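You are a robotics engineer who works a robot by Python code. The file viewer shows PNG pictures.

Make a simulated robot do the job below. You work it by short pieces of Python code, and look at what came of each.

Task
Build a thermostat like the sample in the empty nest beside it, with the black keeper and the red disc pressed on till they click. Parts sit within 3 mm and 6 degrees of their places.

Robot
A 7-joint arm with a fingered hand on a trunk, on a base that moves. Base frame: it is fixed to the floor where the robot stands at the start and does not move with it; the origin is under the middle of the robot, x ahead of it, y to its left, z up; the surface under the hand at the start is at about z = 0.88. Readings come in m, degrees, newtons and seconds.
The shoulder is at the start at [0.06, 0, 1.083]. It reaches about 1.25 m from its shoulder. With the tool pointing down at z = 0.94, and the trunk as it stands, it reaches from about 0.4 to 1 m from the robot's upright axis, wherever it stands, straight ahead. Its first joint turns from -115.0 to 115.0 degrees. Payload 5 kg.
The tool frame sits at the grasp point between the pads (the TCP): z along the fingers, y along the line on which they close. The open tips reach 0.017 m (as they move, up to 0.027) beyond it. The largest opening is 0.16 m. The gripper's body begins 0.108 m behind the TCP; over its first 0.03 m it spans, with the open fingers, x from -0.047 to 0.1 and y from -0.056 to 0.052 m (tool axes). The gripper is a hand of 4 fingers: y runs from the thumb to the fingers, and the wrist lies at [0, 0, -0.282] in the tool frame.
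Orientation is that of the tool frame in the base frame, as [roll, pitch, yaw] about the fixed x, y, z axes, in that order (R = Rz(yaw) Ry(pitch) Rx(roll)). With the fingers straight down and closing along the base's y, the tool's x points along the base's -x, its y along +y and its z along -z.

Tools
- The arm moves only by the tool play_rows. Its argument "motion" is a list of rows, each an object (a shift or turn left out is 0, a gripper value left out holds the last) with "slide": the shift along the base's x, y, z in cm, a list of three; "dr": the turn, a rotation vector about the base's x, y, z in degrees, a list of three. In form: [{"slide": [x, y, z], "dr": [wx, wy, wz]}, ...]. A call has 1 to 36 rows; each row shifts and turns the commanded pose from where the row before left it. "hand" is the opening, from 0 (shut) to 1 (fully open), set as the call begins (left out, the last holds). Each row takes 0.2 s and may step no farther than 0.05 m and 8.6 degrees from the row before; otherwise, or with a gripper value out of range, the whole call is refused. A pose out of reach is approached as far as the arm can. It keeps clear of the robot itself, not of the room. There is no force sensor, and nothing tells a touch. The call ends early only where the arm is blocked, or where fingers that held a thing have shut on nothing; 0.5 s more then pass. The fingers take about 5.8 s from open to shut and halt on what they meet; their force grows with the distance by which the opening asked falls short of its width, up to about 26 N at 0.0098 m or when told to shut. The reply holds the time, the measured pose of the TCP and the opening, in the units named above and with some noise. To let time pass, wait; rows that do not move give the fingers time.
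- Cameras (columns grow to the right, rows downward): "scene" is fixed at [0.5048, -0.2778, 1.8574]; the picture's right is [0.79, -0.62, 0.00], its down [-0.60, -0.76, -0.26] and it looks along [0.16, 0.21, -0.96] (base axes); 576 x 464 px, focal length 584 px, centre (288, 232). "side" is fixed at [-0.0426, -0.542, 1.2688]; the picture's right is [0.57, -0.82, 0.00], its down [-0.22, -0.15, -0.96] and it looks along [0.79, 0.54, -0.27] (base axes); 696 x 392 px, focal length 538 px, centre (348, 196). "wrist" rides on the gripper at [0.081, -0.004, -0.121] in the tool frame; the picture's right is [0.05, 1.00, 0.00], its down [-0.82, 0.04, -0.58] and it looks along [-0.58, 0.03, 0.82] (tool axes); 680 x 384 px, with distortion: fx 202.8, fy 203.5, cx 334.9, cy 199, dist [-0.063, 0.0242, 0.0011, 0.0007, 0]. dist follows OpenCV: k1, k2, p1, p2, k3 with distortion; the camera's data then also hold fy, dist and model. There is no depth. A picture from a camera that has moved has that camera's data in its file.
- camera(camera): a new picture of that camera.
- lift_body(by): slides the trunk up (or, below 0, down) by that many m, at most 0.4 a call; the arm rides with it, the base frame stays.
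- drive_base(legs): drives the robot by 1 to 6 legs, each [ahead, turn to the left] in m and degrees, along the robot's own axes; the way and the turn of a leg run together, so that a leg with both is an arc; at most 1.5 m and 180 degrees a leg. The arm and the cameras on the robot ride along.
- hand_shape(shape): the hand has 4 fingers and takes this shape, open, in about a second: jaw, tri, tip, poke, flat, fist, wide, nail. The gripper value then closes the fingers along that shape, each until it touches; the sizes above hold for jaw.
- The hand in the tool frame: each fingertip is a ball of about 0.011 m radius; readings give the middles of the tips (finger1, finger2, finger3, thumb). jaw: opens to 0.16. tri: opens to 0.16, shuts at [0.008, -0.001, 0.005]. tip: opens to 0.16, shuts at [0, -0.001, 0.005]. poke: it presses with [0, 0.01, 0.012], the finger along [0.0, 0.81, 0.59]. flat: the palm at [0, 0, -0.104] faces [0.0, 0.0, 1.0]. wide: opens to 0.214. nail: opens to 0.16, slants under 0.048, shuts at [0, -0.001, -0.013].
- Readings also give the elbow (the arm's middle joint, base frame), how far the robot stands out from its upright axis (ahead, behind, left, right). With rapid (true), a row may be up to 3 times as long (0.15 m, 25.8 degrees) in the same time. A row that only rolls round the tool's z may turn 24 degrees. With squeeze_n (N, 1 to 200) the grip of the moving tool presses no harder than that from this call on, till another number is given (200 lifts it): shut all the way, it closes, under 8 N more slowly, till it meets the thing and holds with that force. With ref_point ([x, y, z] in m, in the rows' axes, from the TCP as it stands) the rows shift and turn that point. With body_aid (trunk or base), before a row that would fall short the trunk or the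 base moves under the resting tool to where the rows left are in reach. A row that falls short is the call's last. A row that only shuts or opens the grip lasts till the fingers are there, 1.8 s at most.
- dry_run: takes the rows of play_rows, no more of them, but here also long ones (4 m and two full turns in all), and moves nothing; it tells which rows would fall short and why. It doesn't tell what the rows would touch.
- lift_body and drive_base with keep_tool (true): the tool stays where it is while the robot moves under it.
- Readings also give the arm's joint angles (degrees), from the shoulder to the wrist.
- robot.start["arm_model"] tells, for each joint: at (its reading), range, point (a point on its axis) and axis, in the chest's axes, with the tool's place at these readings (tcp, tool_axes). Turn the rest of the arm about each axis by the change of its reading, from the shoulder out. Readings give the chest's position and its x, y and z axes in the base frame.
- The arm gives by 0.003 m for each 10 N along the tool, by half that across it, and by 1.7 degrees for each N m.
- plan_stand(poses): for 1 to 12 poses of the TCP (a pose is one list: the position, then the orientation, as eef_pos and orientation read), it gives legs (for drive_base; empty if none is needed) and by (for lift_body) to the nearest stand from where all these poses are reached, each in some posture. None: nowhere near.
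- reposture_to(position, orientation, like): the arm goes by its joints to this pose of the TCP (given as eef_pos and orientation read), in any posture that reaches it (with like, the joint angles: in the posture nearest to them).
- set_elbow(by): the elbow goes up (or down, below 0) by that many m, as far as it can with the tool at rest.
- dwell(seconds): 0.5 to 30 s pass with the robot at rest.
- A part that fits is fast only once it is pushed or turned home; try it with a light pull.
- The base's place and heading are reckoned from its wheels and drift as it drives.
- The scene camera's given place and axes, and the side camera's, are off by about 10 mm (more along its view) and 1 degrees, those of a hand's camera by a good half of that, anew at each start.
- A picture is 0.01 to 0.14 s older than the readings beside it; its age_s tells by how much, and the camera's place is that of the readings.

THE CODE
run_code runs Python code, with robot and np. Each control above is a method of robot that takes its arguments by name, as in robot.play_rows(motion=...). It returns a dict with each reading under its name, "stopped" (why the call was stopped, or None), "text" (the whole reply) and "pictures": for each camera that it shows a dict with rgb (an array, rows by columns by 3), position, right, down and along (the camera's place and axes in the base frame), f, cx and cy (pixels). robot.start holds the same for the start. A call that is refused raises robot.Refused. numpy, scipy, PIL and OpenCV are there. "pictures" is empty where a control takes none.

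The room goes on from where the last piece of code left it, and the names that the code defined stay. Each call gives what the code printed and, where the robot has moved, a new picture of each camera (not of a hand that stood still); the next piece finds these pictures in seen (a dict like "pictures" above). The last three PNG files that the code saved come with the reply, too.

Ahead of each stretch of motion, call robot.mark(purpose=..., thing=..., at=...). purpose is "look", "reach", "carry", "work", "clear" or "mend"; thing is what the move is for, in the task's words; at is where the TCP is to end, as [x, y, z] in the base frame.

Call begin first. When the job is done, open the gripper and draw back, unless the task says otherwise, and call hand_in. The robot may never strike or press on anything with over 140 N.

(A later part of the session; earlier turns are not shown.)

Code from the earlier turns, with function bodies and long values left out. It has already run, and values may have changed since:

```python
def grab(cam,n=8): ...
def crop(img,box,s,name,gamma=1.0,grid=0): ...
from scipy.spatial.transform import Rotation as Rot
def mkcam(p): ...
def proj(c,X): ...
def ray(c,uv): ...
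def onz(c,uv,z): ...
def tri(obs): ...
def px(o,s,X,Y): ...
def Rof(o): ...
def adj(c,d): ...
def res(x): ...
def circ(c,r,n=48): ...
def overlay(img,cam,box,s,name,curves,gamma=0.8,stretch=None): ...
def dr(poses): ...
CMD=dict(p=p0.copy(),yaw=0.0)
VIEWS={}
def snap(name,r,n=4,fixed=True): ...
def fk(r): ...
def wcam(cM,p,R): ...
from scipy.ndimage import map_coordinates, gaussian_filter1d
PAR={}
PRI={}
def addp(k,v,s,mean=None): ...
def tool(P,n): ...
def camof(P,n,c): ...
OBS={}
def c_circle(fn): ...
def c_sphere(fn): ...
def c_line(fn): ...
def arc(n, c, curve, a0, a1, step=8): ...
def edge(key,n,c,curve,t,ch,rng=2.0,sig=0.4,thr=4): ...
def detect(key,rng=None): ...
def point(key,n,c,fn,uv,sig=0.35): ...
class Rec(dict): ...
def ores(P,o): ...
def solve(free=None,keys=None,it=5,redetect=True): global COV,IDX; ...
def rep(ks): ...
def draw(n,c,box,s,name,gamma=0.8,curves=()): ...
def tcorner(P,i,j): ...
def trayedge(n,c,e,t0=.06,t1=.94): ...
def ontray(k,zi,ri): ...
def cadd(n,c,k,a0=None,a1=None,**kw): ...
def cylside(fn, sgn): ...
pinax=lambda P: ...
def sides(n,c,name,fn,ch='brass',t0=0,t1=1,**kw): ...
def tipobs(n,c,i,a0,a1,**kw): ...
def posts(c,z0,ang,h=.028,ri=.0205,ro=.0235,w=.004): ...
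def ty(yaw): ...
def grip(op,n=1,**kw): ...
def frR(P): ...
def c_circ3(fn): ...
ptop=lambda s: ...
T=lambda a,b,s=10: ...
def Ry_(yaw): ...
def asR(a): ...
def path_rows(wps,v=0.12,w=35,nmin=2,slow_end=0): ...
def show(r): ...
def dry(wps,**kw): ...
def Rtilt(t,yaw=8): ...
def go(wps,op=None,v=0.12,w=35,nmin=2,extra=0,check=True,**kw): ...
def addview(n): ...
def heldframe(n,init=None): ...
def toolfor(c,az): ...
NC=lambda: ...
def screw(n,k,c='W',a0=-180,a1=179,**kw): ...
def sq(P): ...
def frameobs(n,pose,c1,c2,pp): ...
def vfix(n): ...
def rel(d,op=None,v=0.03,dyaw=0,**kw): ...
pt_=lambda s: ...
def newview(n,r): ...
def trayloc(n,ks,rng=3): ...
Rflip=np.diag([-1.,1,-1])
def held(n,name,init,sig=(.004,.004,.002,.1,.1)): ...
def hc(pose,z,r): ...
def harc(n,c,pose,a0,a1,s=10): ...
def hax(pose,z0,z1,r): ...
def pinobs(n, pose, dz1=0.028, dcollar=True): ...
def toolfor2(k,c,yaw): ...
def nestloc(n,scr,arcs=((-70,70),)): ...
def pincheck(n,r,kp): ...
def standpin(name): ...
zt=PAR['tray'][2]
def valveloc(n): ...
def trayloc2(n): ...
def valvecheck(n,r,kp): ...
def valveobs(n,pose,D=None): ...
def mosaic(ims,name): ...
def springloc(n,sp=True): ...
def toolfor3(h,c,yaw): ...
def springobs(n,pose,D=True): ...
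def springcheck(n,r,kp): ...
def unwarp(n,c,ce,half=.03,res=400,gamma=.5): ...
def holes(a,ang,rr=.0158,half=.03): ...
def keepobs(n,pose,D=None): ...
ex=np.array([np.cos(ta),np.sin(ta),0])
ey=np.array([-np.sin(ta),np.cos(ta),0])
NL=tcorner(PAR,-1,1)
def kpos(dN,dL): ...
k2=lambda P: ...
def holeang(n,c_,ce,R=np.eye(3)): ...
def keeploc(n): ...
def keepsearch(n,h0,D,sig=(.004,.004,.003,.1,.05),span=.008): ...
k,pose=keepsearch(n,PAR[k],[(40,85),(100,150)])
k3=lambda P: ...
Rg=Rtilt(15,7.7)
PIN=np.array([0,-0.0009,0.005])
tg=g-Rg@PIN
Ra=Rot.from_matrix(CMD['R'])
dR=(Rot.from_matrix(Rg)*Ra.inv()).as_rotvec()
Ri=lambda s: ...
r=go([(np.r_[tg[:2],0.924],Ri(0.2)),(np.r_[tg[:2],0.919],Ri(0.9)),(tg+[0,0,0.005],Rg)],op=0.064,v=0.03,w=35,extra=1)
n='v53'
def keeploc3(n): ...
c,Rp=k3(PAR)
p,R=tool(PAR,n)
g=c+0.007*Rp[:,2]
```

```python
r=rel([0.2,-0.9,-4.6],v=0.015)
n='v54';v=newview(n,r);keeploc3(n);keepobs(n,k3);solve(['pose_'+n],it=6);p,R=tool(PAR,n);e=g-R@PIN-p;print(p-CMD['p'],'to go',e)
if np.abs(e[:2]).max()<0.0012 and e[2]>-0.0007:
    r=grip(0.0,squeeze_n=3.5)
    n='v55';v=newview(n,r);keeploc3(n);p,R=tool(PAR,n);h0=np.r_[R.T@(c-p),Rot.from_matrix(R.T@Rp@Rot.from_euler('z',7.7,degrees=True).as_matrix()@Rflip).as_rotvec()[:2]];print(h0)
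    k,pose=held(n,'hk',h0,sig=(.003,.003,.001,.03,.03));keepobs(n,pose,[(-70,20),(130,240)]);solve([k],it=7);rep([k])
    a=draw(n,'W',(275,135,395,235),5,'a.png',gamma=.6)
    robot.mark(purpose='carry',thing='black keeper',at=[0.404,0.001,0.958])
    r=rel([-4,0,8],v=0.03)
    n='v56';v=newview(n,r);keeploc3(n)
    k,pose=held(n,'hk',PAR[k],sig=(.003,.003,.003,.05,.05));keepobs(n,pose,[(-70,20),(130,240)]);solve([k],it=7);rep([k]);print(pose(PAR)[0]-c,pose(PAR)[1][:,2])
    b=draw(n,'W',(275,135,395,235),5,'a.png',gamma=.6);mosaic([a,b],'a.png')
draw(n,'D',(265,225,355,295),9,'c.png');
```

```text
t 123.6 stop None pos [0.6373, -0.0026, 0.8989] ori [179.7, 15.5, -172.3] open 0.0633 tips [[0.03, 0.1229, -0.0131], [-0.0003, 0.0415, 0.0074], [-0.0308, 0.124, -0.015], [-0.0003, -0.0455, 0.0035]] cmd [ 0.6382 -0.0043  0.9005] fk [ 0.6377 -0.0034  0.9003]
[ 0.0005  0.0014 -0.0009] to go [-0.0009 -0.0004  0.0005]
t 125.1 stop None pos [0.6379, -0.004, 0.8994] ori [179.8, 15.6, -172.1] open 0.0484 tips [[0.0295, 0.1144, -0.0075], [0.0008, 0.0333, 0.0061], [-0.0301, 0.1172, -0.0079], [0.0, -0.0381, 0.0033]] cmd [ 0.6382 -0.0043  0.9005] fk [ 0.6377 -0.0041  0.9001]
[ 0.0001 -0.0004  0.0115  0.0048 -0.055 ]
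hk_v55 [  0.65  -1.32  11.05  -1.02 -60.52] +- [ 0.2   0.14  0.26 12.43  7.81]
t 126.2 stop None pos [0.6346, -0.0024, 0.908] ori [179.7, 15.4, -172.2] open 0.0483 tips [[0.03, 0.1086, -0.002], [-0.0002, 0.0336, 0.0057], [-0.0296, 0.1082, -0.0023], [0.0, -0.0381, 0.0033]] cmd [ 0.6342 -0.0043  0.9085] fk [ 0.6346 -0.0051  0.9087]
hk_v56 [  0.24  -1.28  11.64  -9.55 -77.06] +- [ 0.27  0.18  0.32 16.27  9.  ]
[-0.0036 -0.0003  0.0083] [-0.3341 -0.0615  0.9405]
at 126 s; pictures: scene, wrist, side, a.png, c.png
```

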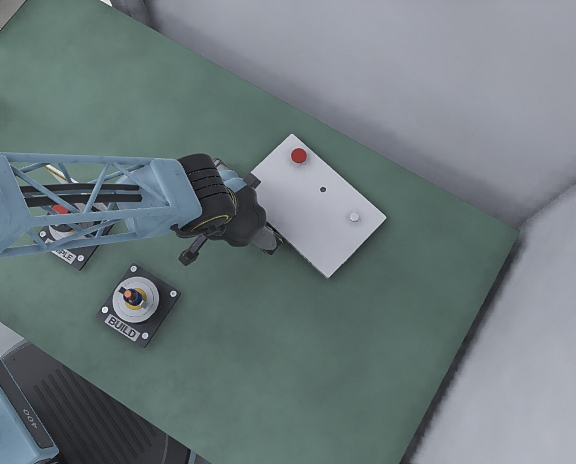

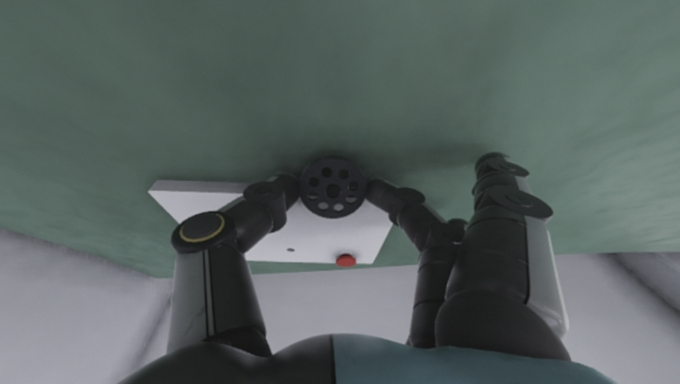

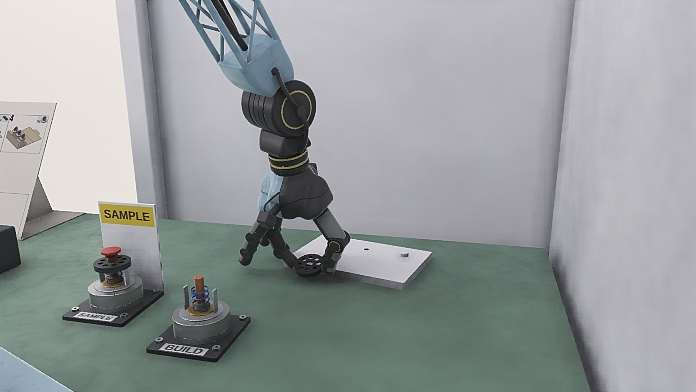

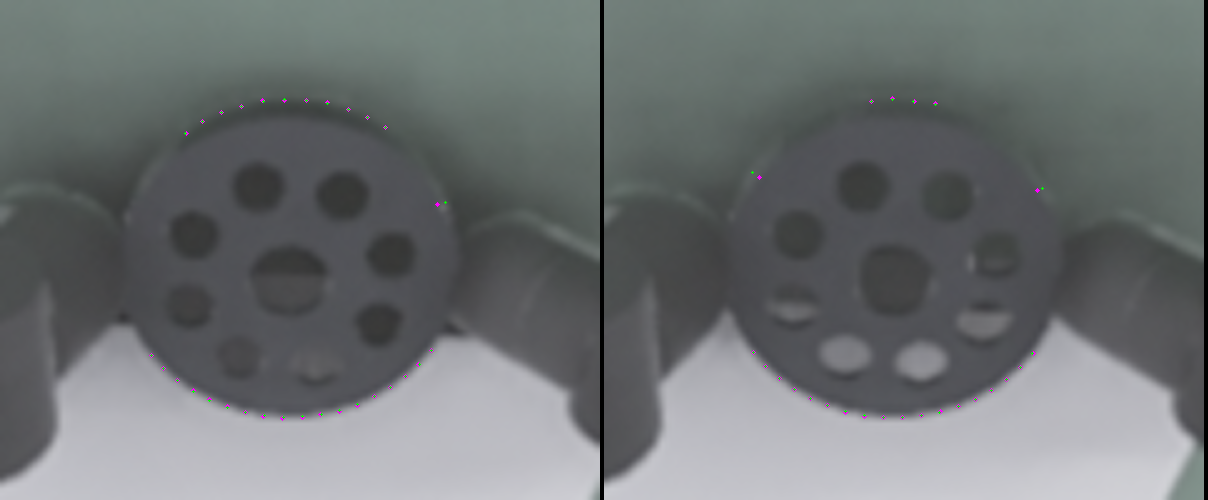

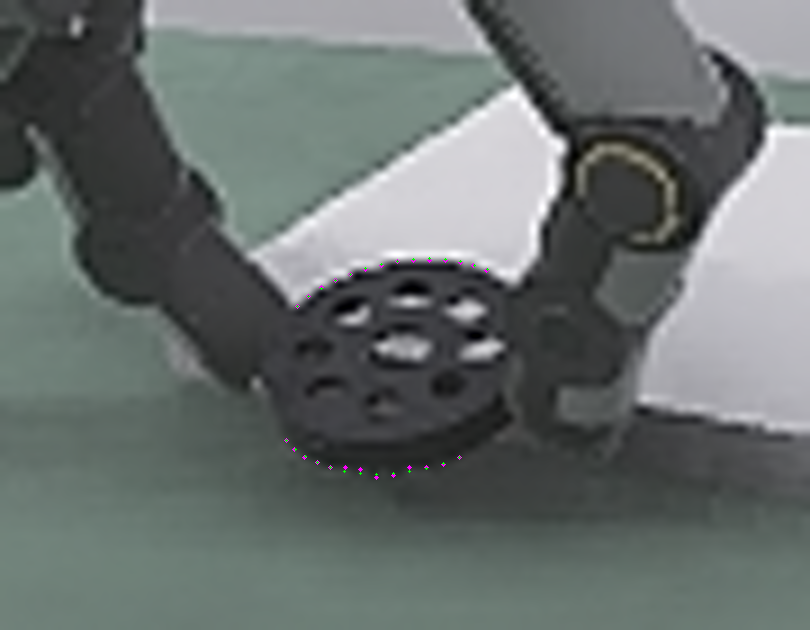

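```python
c,Rp=pose(PAR);ha=holeang(n,'W',c+.008*Rp[:,2],Rp);YK=19.7-ha-45;print(ha,YK)
PAR[k][:]=[.0004,-.0013,.0114,0.0,-.065];kp=k;PT=PAR['ps3'][:3]+[0,0,.0602]
r=go([toolfor2(kp,(0.60,-0.008,0.905),-4),toolfor2(kp,(0.53,-0.015,0.935),-22),toolfor2(kp,(0.475,-0.012,0.988),-36),toolfor2(kp,(0.415,-0.001,0.988),YK),toolfor2(kp,PT+[-0.0005,0.0005,0.007],YK)],v=0.11,w=30,extra=1)
addp('kh',[.016,.0038,.0063],.0005)
def holeobs(n,pose,a0,idx=range(8),ch='dark',centre=True):
    addp('ha_'+n,[np.radians(a0)],.1)
    for i in idx:
        def fn(P,i=i):
            c,R=pose(P);a=P['ha_'+n][0]+i*np.pi/4;return c+R@[P['kh'][0]*np.cos(a),P['kh'][0]*np.sin(a),.008],R,P['kh'][1]
        edge(f'{n}hole{i}',n,'W',c_circ3(fn),T(0,340,20),ch,rng=1.5,thr=1.5,sig=.8)
def keepcheck(n,r,kp):
    v=newview(n,r);nestloc(n,['bNL','bFL','bNR'],arcs=((-60,60),))
    k,pose=held(n,'hk',PAR[kp],sig=(.002,.002,.001,.04,.04));keepobs(n,pose,[(-85,-40),(95,135)])
    edge(n+'hkDB2',n,'D',hc(pose,.0003,.026),harc(n,'D',pose,45,85,7),'dark',rng=2);edge(n+'hkDT2',n,'D',hc(pose,.00804,.026),harc(n,'D',pose,225,265,7),'dark',rng=2)
    solve([k,'pose_'+n],it=7);rep([k]);c,Rp=pose(PAR)
    print('hole underside-pin top',c+.0055*Rp[:,2]-PT,'top z',c[2]+.008,Rp[:,2],'tool-cmd',tool(PAR,n)[0]-CMD['p'],r['joint angles'])
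    cv=[circ(PT,.0055)]
    draw(n,'W',(265,90,405,235),6,'a.png',gamma=.6);draw(n,'D',(160,245,240,325),10,'c.png',curves=cv);return k,pose
k,pose=keepcheck('v57',r,kp)
```

```text
19.0 -44.3
t 130.2 stop None pos [0.4061, 0.0022, 0.9822] ori [179.9, -3.3, 136.0] open 0.0483 tips [[0.03, 0.108, -0.0032], [-0.0002, 0.0336, 0.0057], [-0.0296, 0.1082, -0.0023], [0.0, -0.0381, 0.0033]] cmd [0.405  0.0009 0.9841] fk [0.4058 0.0004 0.9827]
hk_v57 [  0.56  -1.32  11.   -14.99 -71.91] +- [ 0.15  0.11  0.24 10.33  7.23]
hole underside-pin top [0.0004 0.001  0.0115] top z 0.9798144418989297 [-0.0223 -0.0023  0.9997] tool-cmd [ 0.0011  0.0005 -0.0014] [-14.2, -3.6, -15.4, 140.8, 1.9, 45.0, -48.5]
at 130 s; pictures: scene, wrist, side, a.png, c.png
```

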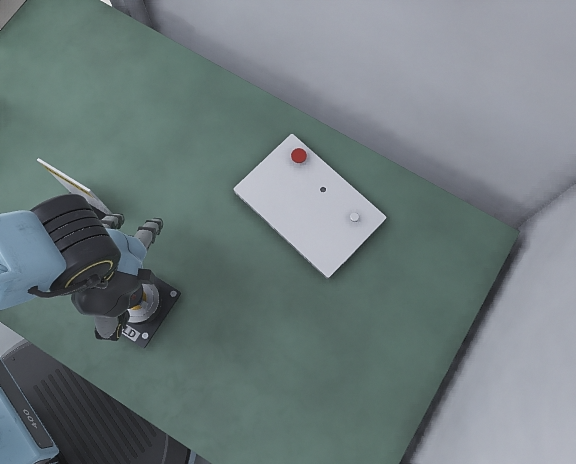

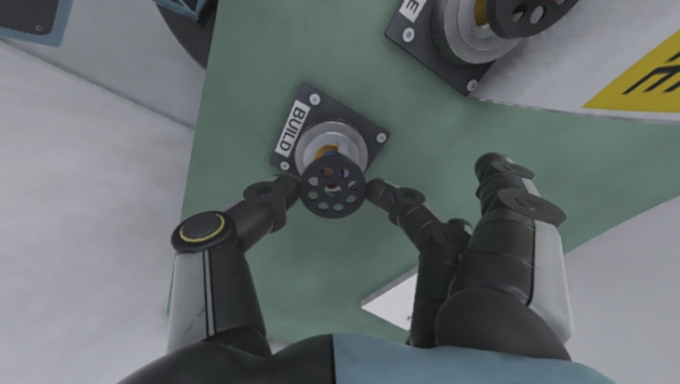

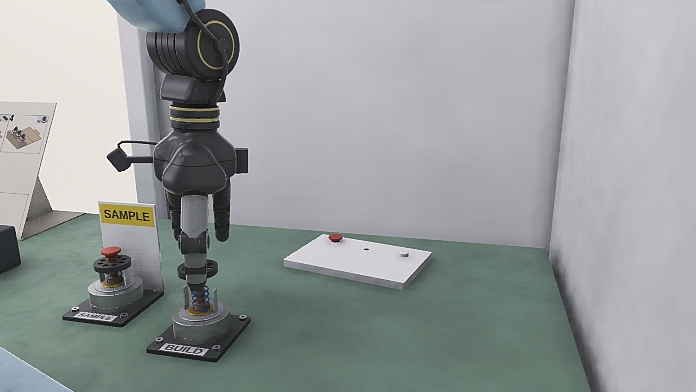

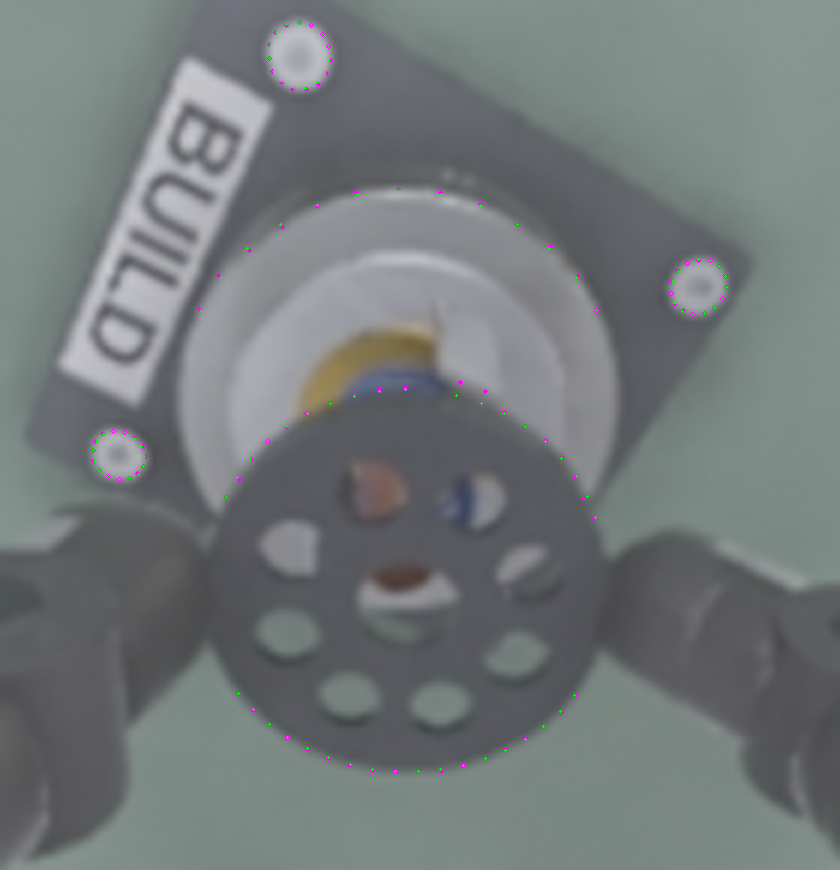

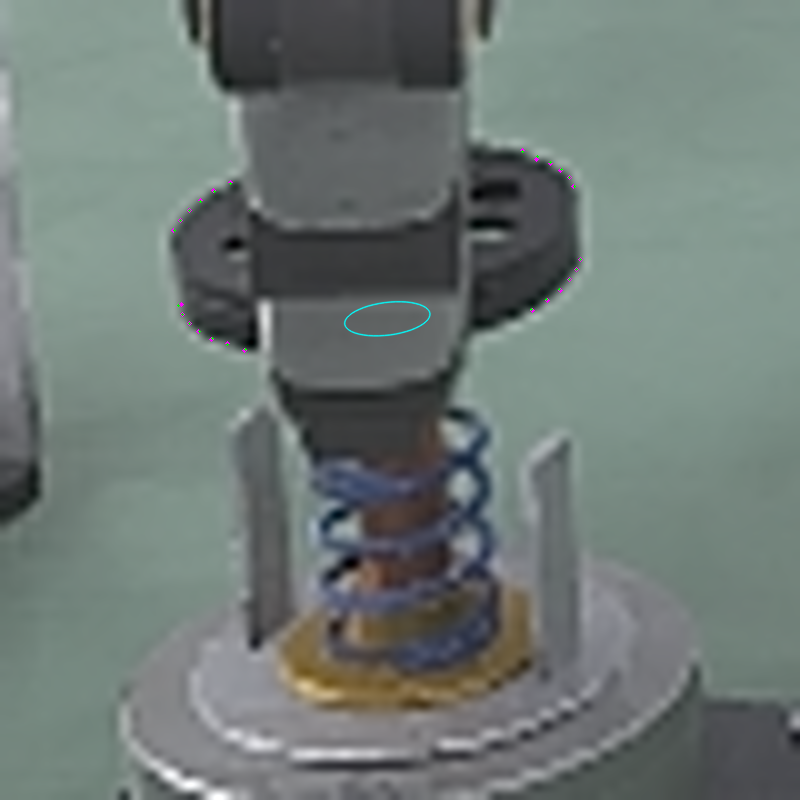

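```python
PAR[k][3]*=0.5
r=go([toolfor2(k,PT+[-0.0002,0.0004,-0.0032],YK)],v=0.02,w=5)
k,pose=keepcheck('v58',r,k)
```

```text
t 131.6 stop None pos [0.4044, 0.0014, 0.9715] ori [-180.0, -3.8, 135.5] open 0.0483 tips [[0.03, 0.108, -0.0032], [-0.0002, 0.0336, 0.0057], [-0.0296, 0.1082, -0.0023], [0.0, -0.0381, 0.0033]] cmd [0.4055 0.0008 0.9735] fk [0.405  0.0002 0.9722]
hk_v58 [  0.51  -1.29  10.99 -11.77 -71.88] +- [ 0.15  0.1   0.24 10.35  7.34]
hole underside-pin top [-0.001   0.0008  0.0006] top z 0.9688816605464767 [-0.012  -0.0051  0.9999] tool-cmd [-0.0009  0.0004 -0.0017] [-14.0, -2.3, -15.7, 141.3, 2.9, 43.7, -49.3]
at 132 s; pictures: scene, wrist, side, a.png, c.png
```

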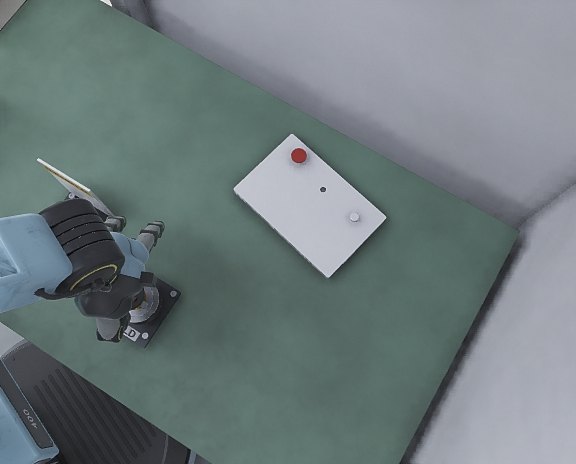

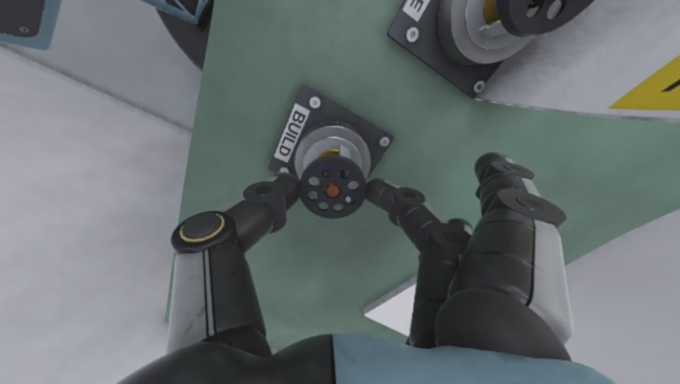

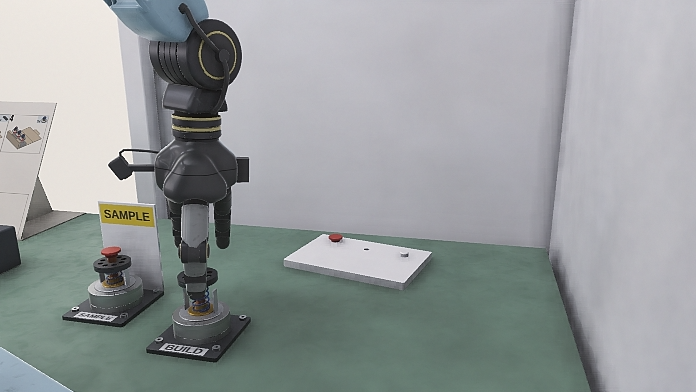

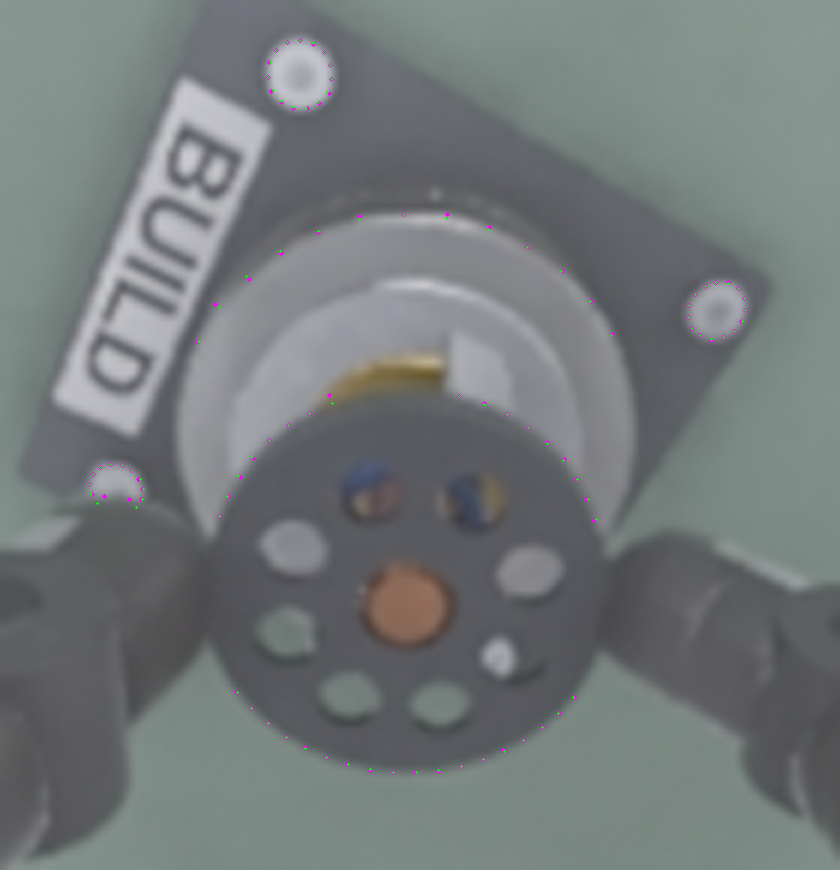

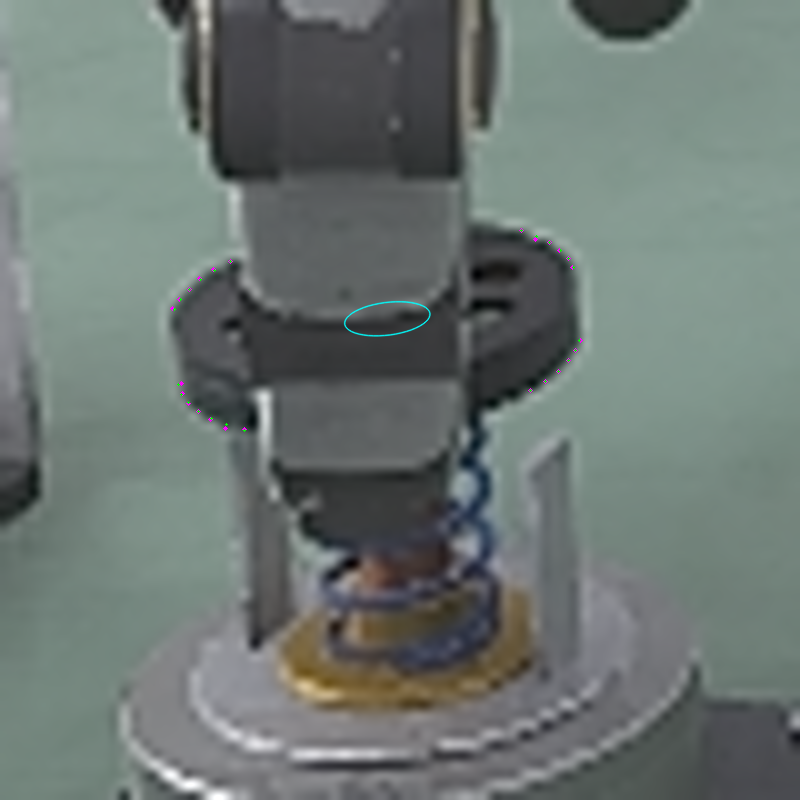

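```python
c0=CMD['p'].copy()
r=go([(c0+[0.0008,-0.0006,0],CMD['R']),(c0+[0.0008,-0.0006,-0.0102],CMD['R'])],v=0.012)
def nestloc(n,scr,arcs=((-70,70),)):
    for s in scr:
        if s!='bNR' or VIEWS[n]['p'][2]>0.975: screw(n,s,rng=3)
    for a in arcs: cadd(n,'W','nestO',*a,sig=.7,rng=3)
    solve(['pose_'+n],it=6)
k,pose=keepcheck('v59',r,k)
```

```text
t 133.7 stop None pos [0.4061, -0.0006, 0.9627] ori [-180.0, -3.8, 135.6] open 0.0481 tips [[0.03, 0.108, -0.0032], [0.0001, 0.0334, 0.0055], [-0.0296, 0.1082, -0.0023], [0.0, -0.0381, 0.0033]] cmd [0.4063 0.0002 0.9633] fk [ 0.4061 -0.0003  0.9626]
hk_v59 [  0.45  -1.31  11.07 -13.32 -67.96] +- [ 0.16  0.11  0.25 10.96  7.79]
hole underside-pin top [ 0.0007 -0.     -0.0093] top z 0.9589694314813554 [-0.0105 -0.0094  0.9999] tool-cmd [-0.0001  0.0003 -0.0013] [-13.9, -1.1, -15.8, 141.7, 3.4, 42.2, -50.0]
at 134 s; pictures: scene, wrist, side, a.png, c.png
```

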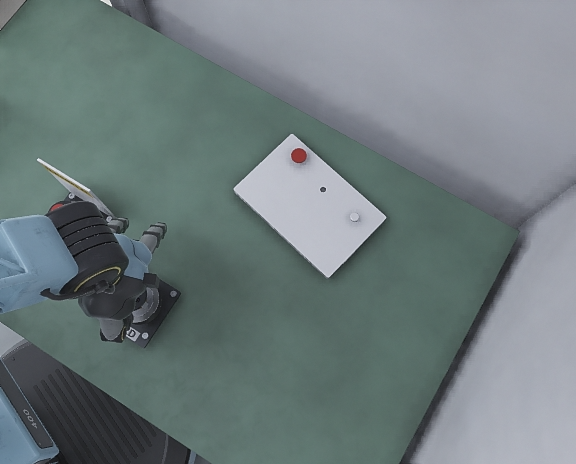

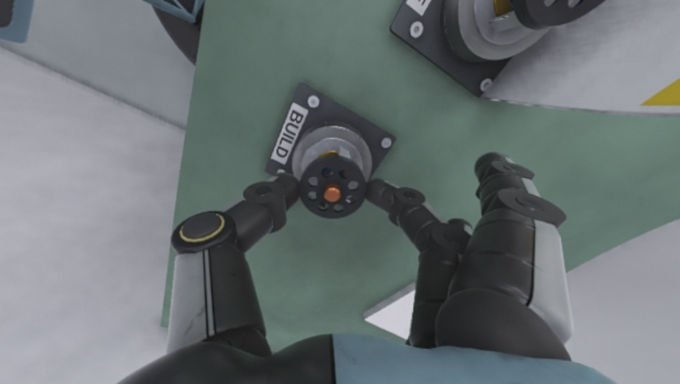

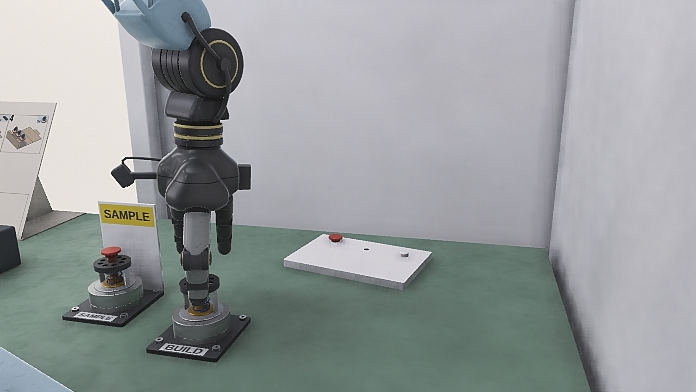

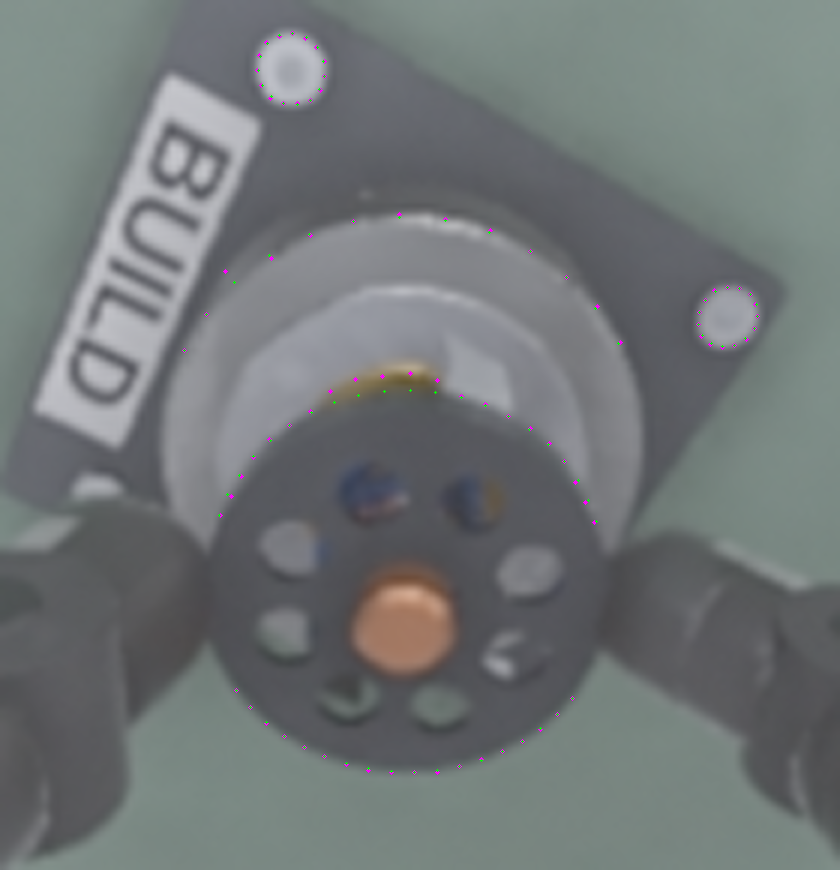

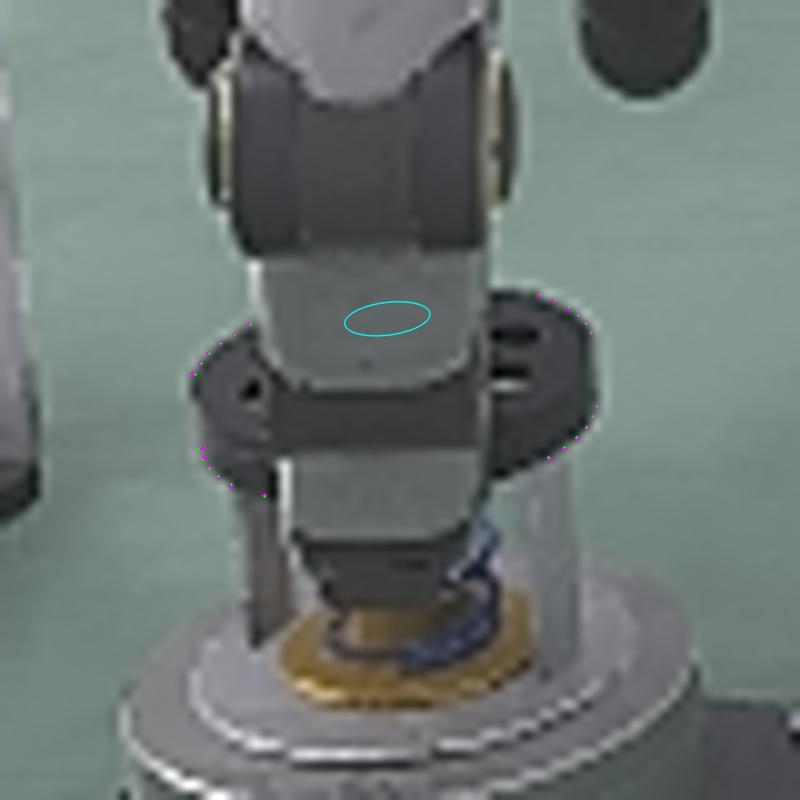

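```python
r=rel([-0.4,0,-5.0],v=0.01)
k,pose=keepcheck('v60',r,k)
c,Rp=pose(PAR);print(holeang('v60','W',c+.008*Rp[:,2]))
```

```text
t 134.9 stop None pos [0.4056, -0.0, 0.9567] ori [-180.0, -3.8, 135.6] open 0.0481 tips [[0.03, 0.108, -0.0032], [0.0001, 0.0334, 0.0055], [-0.0296, 0.1082, -0.0023], [0.0, -0.0381, 0.0033]] cmd [0.4059 0.0002 0.9583] fk [ 0.4054 -0.0003  0.9573]
hk_v60 [  0.43  -1.29  11.1  -10.09 -73.23] +- [ 0.16  0.11  0.25 10.74  7.37]
hole underside-pin top [-0.0001  0.     -0.0143] top z 0.9540318444926226 [-0.0118 -0.0032  0.9999] tool-cmd [-0.0005  0.0003 -0.0012] [-13.8, -0.6, -15.8, 142.1, 3.7, 41.3, -50.4]
19.5
at 135 s; pictures: scene, wrist, side, a.png, c.png
```

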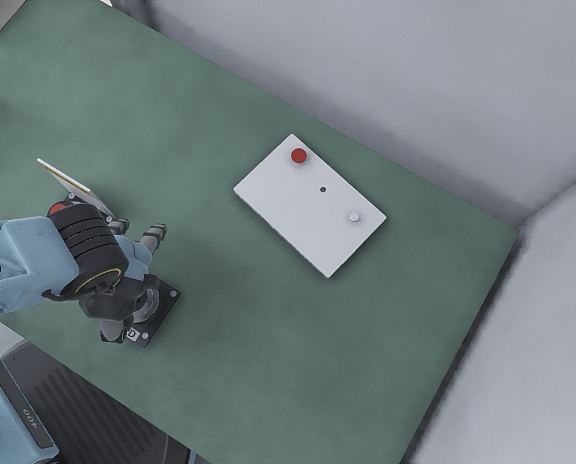

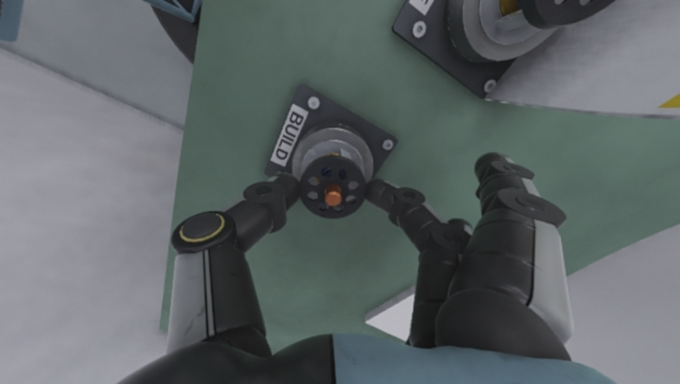

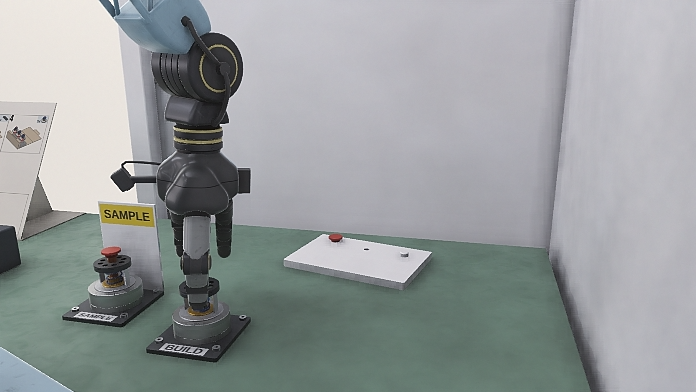

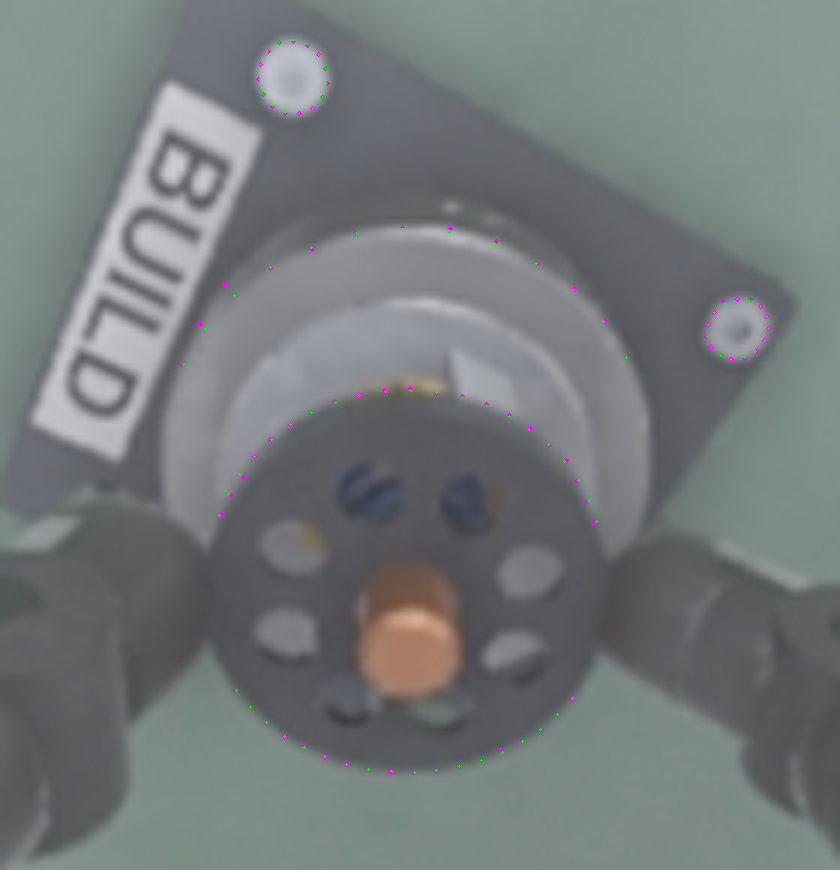

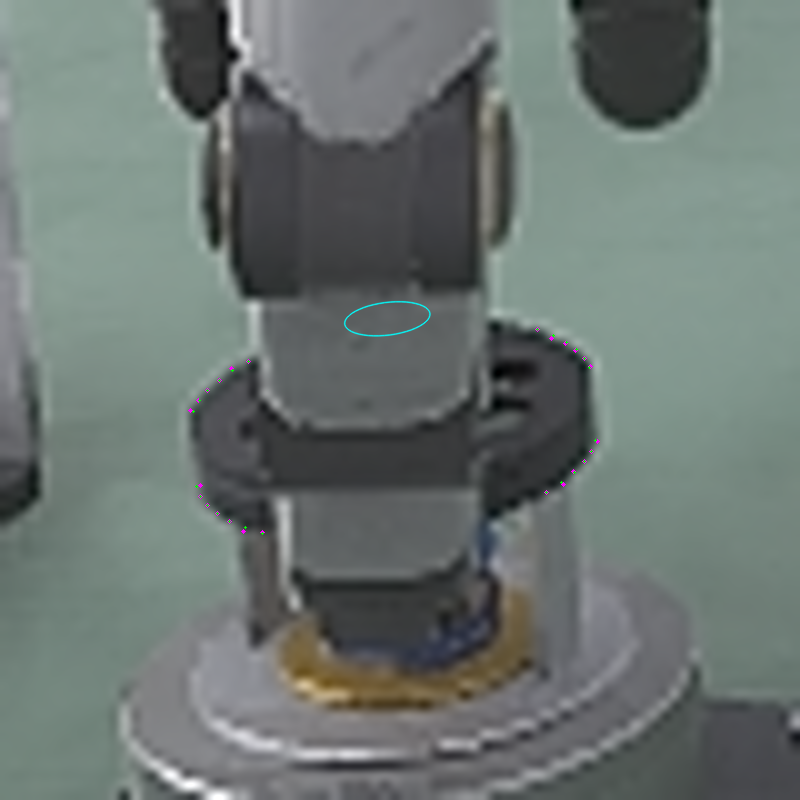

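```python
r=rel([0,0,-1.6],v=0.01)
r=grip(0.059)
def keepfree(n,r,init,Dar=((-85,-40),(95,135),(45,85),(225,265)),Warcs=True,scr=('bNL','bFL')):
    v=newview(n,r)
    for s in scr: screw(n,s,rng=3)
    cadd(n,'W','nestO',-55,55,sig=.7,rng=3);solve(['pose_'+n],it=6)
    kk='kf_'+n;addp(kk,init,[.001,.001,.003,.03,.03]);pose=lambda P:(P[kk][:3],Rot.from_rotvec(np.r_[P[kk][3:],0]).as_matrix())
    if Warcs: keepobs(n,pose)
    for a in Dar: edge(f'{n}kfD{a[0]}',n,'D',hc(pose,.0003 if abs(a[0])<90 else .00804,.026),harc(n,'D',pose,*a,7),'dark',rng=2)
    solve([kk,'pose_'+n],it=7);c,Rp=pose(PAR)
    print('keeper top',c+.00804*Rp[:,2],'sample z',PAR['sk'][2],'axis',Rp[:,2],'tool-cmd',tool(PAR,n)[0]-CMD['p'],'tool z',tool(PAR,n)[0][2])
    mosaic([draw(n,'W',(265,100,405,245),4,'a.png',gamma=.6),draw(n,'D',(160,245,240,325),8,'a.png')],'a.png');return kk,pose
kk,pose=keepfree('v61',r,[*PT[:2],.9442,0,0]);import shutil;shutil.copy('a.png','b.png')
ztop=PAR[kk][2]+.008
if ztop<0.956:
    pp=np.r_[PT[:2],ztop+0.0176]+0.001*ty(10)
    robot.mark(purpose='work',thing='black keeper',at=[float(a) for a in pp])
    r=go([(pp+[0.0005,0,0.007],-36)],v=0.05,w=20)
    r=go([(pp+[0,0,0.009],0),(pp+[0,0,0.004],10)],op=0.0135,v=0.03,w=30)
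    kk,pose=keepfree('v62',r,PAR[kk],Dar=((-85,20),),scr=('bNL','bNR'))
```

```text
t 135.6 stop None pos [0.4054, 0.0018, 0.9547] ori [-180.0, -3.8, 135.6] open 0.0481 tips [[0.03, 0.108, -0.0032], [0.0001, 0.0334, 0.0055], [-0.0296, 0.1082, -0.0023], [0.0, -0.0381, 0.0033]] cmd [0.4059 0.0002 0.9567] fk [0.4058 0.001  0.9557]
t 137.1 stop None pos [0.4055, 0.002, 0.9545] ori [-180.0, -3.8, 135.6] open 0.0591 tips [[0.0309, 0.1217, -0.0125], [0.0002, 0.0396, 0.0058], [-0.0295, 0.1232, -0.0129], [-0.0003, -0.0437, 0.0037]] cmd [0.4059 0.0002 0.9567] fk [0.4062 0.0012 0.9556]
keeper top [0.404  0.0006 0.9531] sample z 0.9518550538335093 axis [-0.0098 -0.0024  0.9999] tool-cmd [ 0.0004  0.0011 -0.0018] tool z 0.9549121077780687
t 138.3 stop None pos [0.4036, 0.002, 0.977] ori [179.9, 0.3, 144.2] open 0.0585 tips [[0.0298, 0.1239, -0.0151], [0.0002, 0.0396, 0.0058], [-0.0295, 0.1232, -0.0129], [-0.0003, -0.0437, 0.0037]] cmd [0.4041 0.0013 0.9777] fk [0.4038 0.0009 0.9777]
t 140.8 stop None pos [0.4041, 0.0024, 0.9744] ori [180.0, 0.3, -170.1] open 0.0121 tips [[0.0293, 0.1234, -0.0146], [0.0001, 0.0168, 0.0057], [-0.0292, 0.1246, -0.0147], [-0.0001, -0.0193, 0.005]] cmd [0.4036 0.0013 0.9747] fk [0.4037 0.0011 0.9738]
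keeper top [0.4043 0.0007 0.9527] sample z 0.9518550538335093 axis [-0.0083 -0.0073  0.9999] tool-cmd [ 0.0004  0.0014 -0.0007] tool z 0.9740006787810069
at 141 s; pictures: scene, wrist, side, b.png, a.png
```

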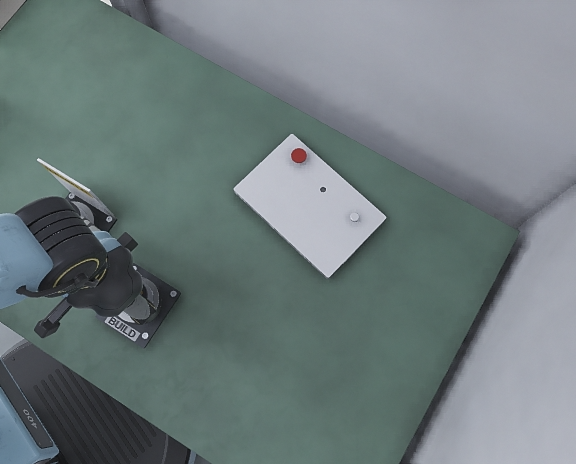

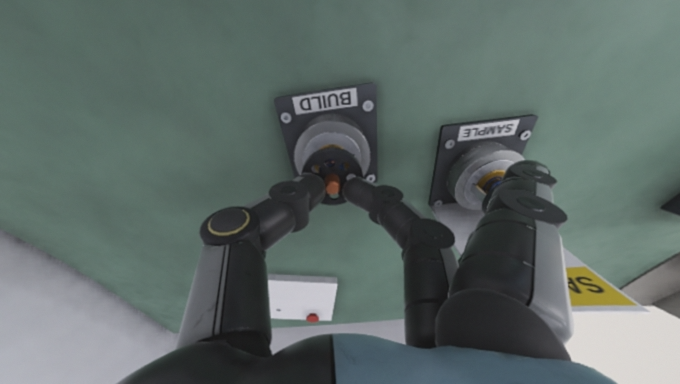

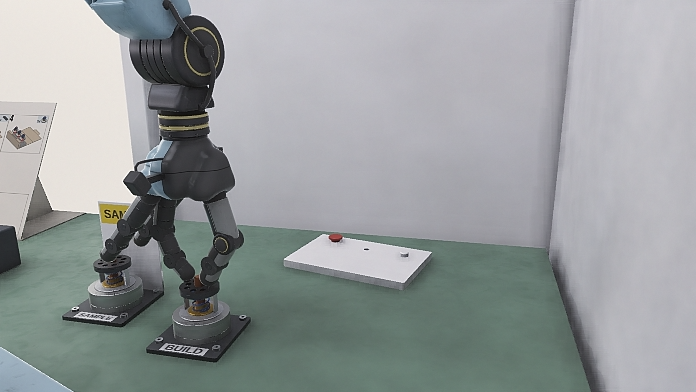

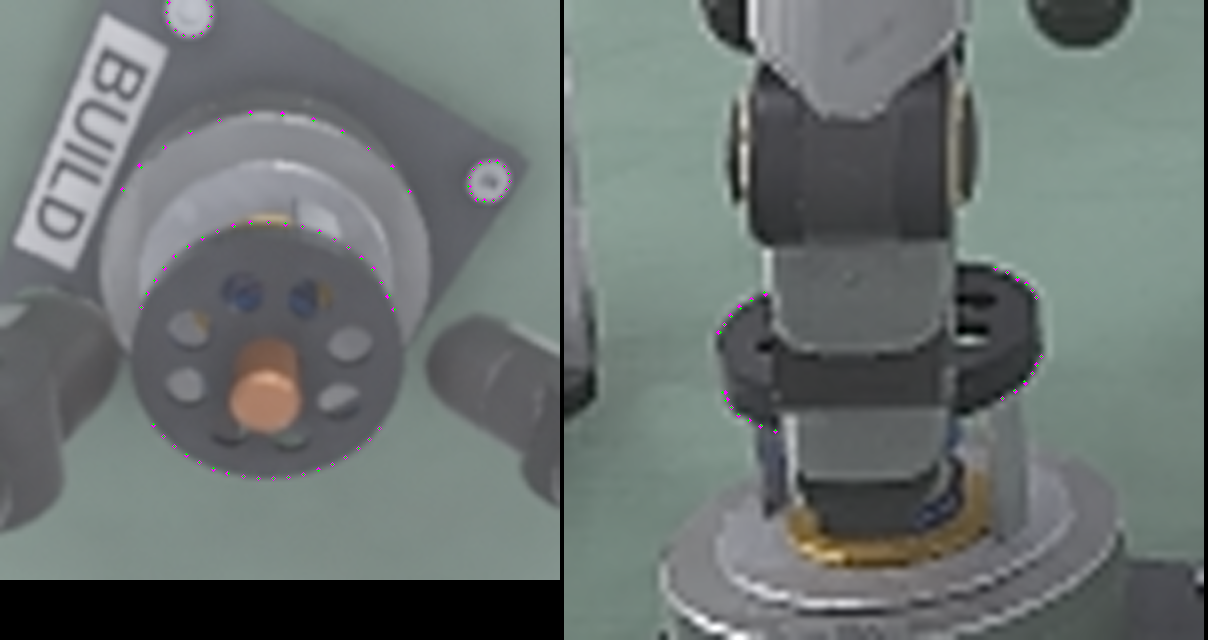

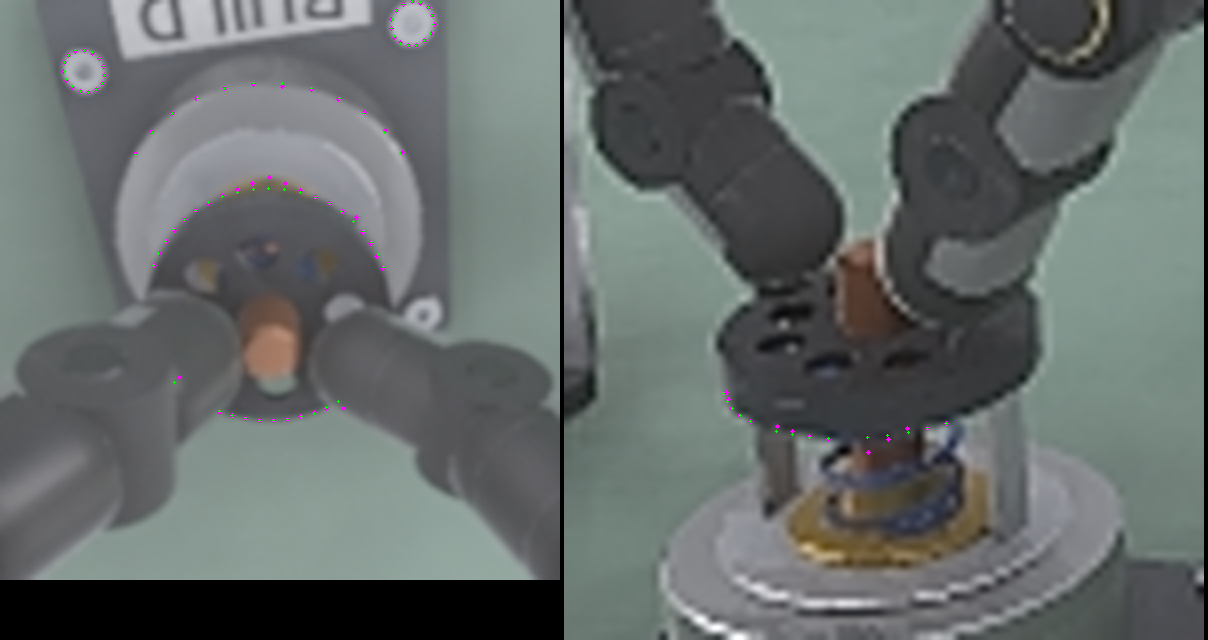

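```python
c0=CMD['p'].copy()
r=go([(c0+[0,-0.001,-0.003],10),(c0+[0,-0.001,-0.0115],10)],v=0.01)
kk,pose=keepfree('v63',r,PAR[kk],Dar=((-85,20),),scr=('bNL','bNR'))
def diffD(a,b,box=(165,262,235,325),s=8,name='d.png'):
    A=VIEWS[a]['D']['rgb'];B=VIEWS[b]['D']['rgb'];mosaic([crop(A,box,s,name,.7),crop(B,box,s,name,.7)],name)
diffD('v62','v63')
```

```text
t 143.1 stop None pos [0.4026, -0.0012, 0.9683] ori [-179.7, 0.2, -170.2] open 0.0167 tips [[0.0304, 0.1118, -0.0054], [-0.001, 0.0163, 0.0053], [-0.0304, 0.1089, -0.0032], [-0.0001, -0.0178, 0.0034]] cmd [0.4036 0.0003 0.9632] fk [ 0.4039 -0.0007  0.9675]
keeper top [0.404  0.0003 0.9517] sample z 0.9518550538335093 axis [-0.0107 -0.003   0.9999] tool-cmd [ 0.001  -0.0001  0.0055] tool z 0.9687131011657403
at 143 s; pictures: scene, wrist, side, a.png, d.png
```

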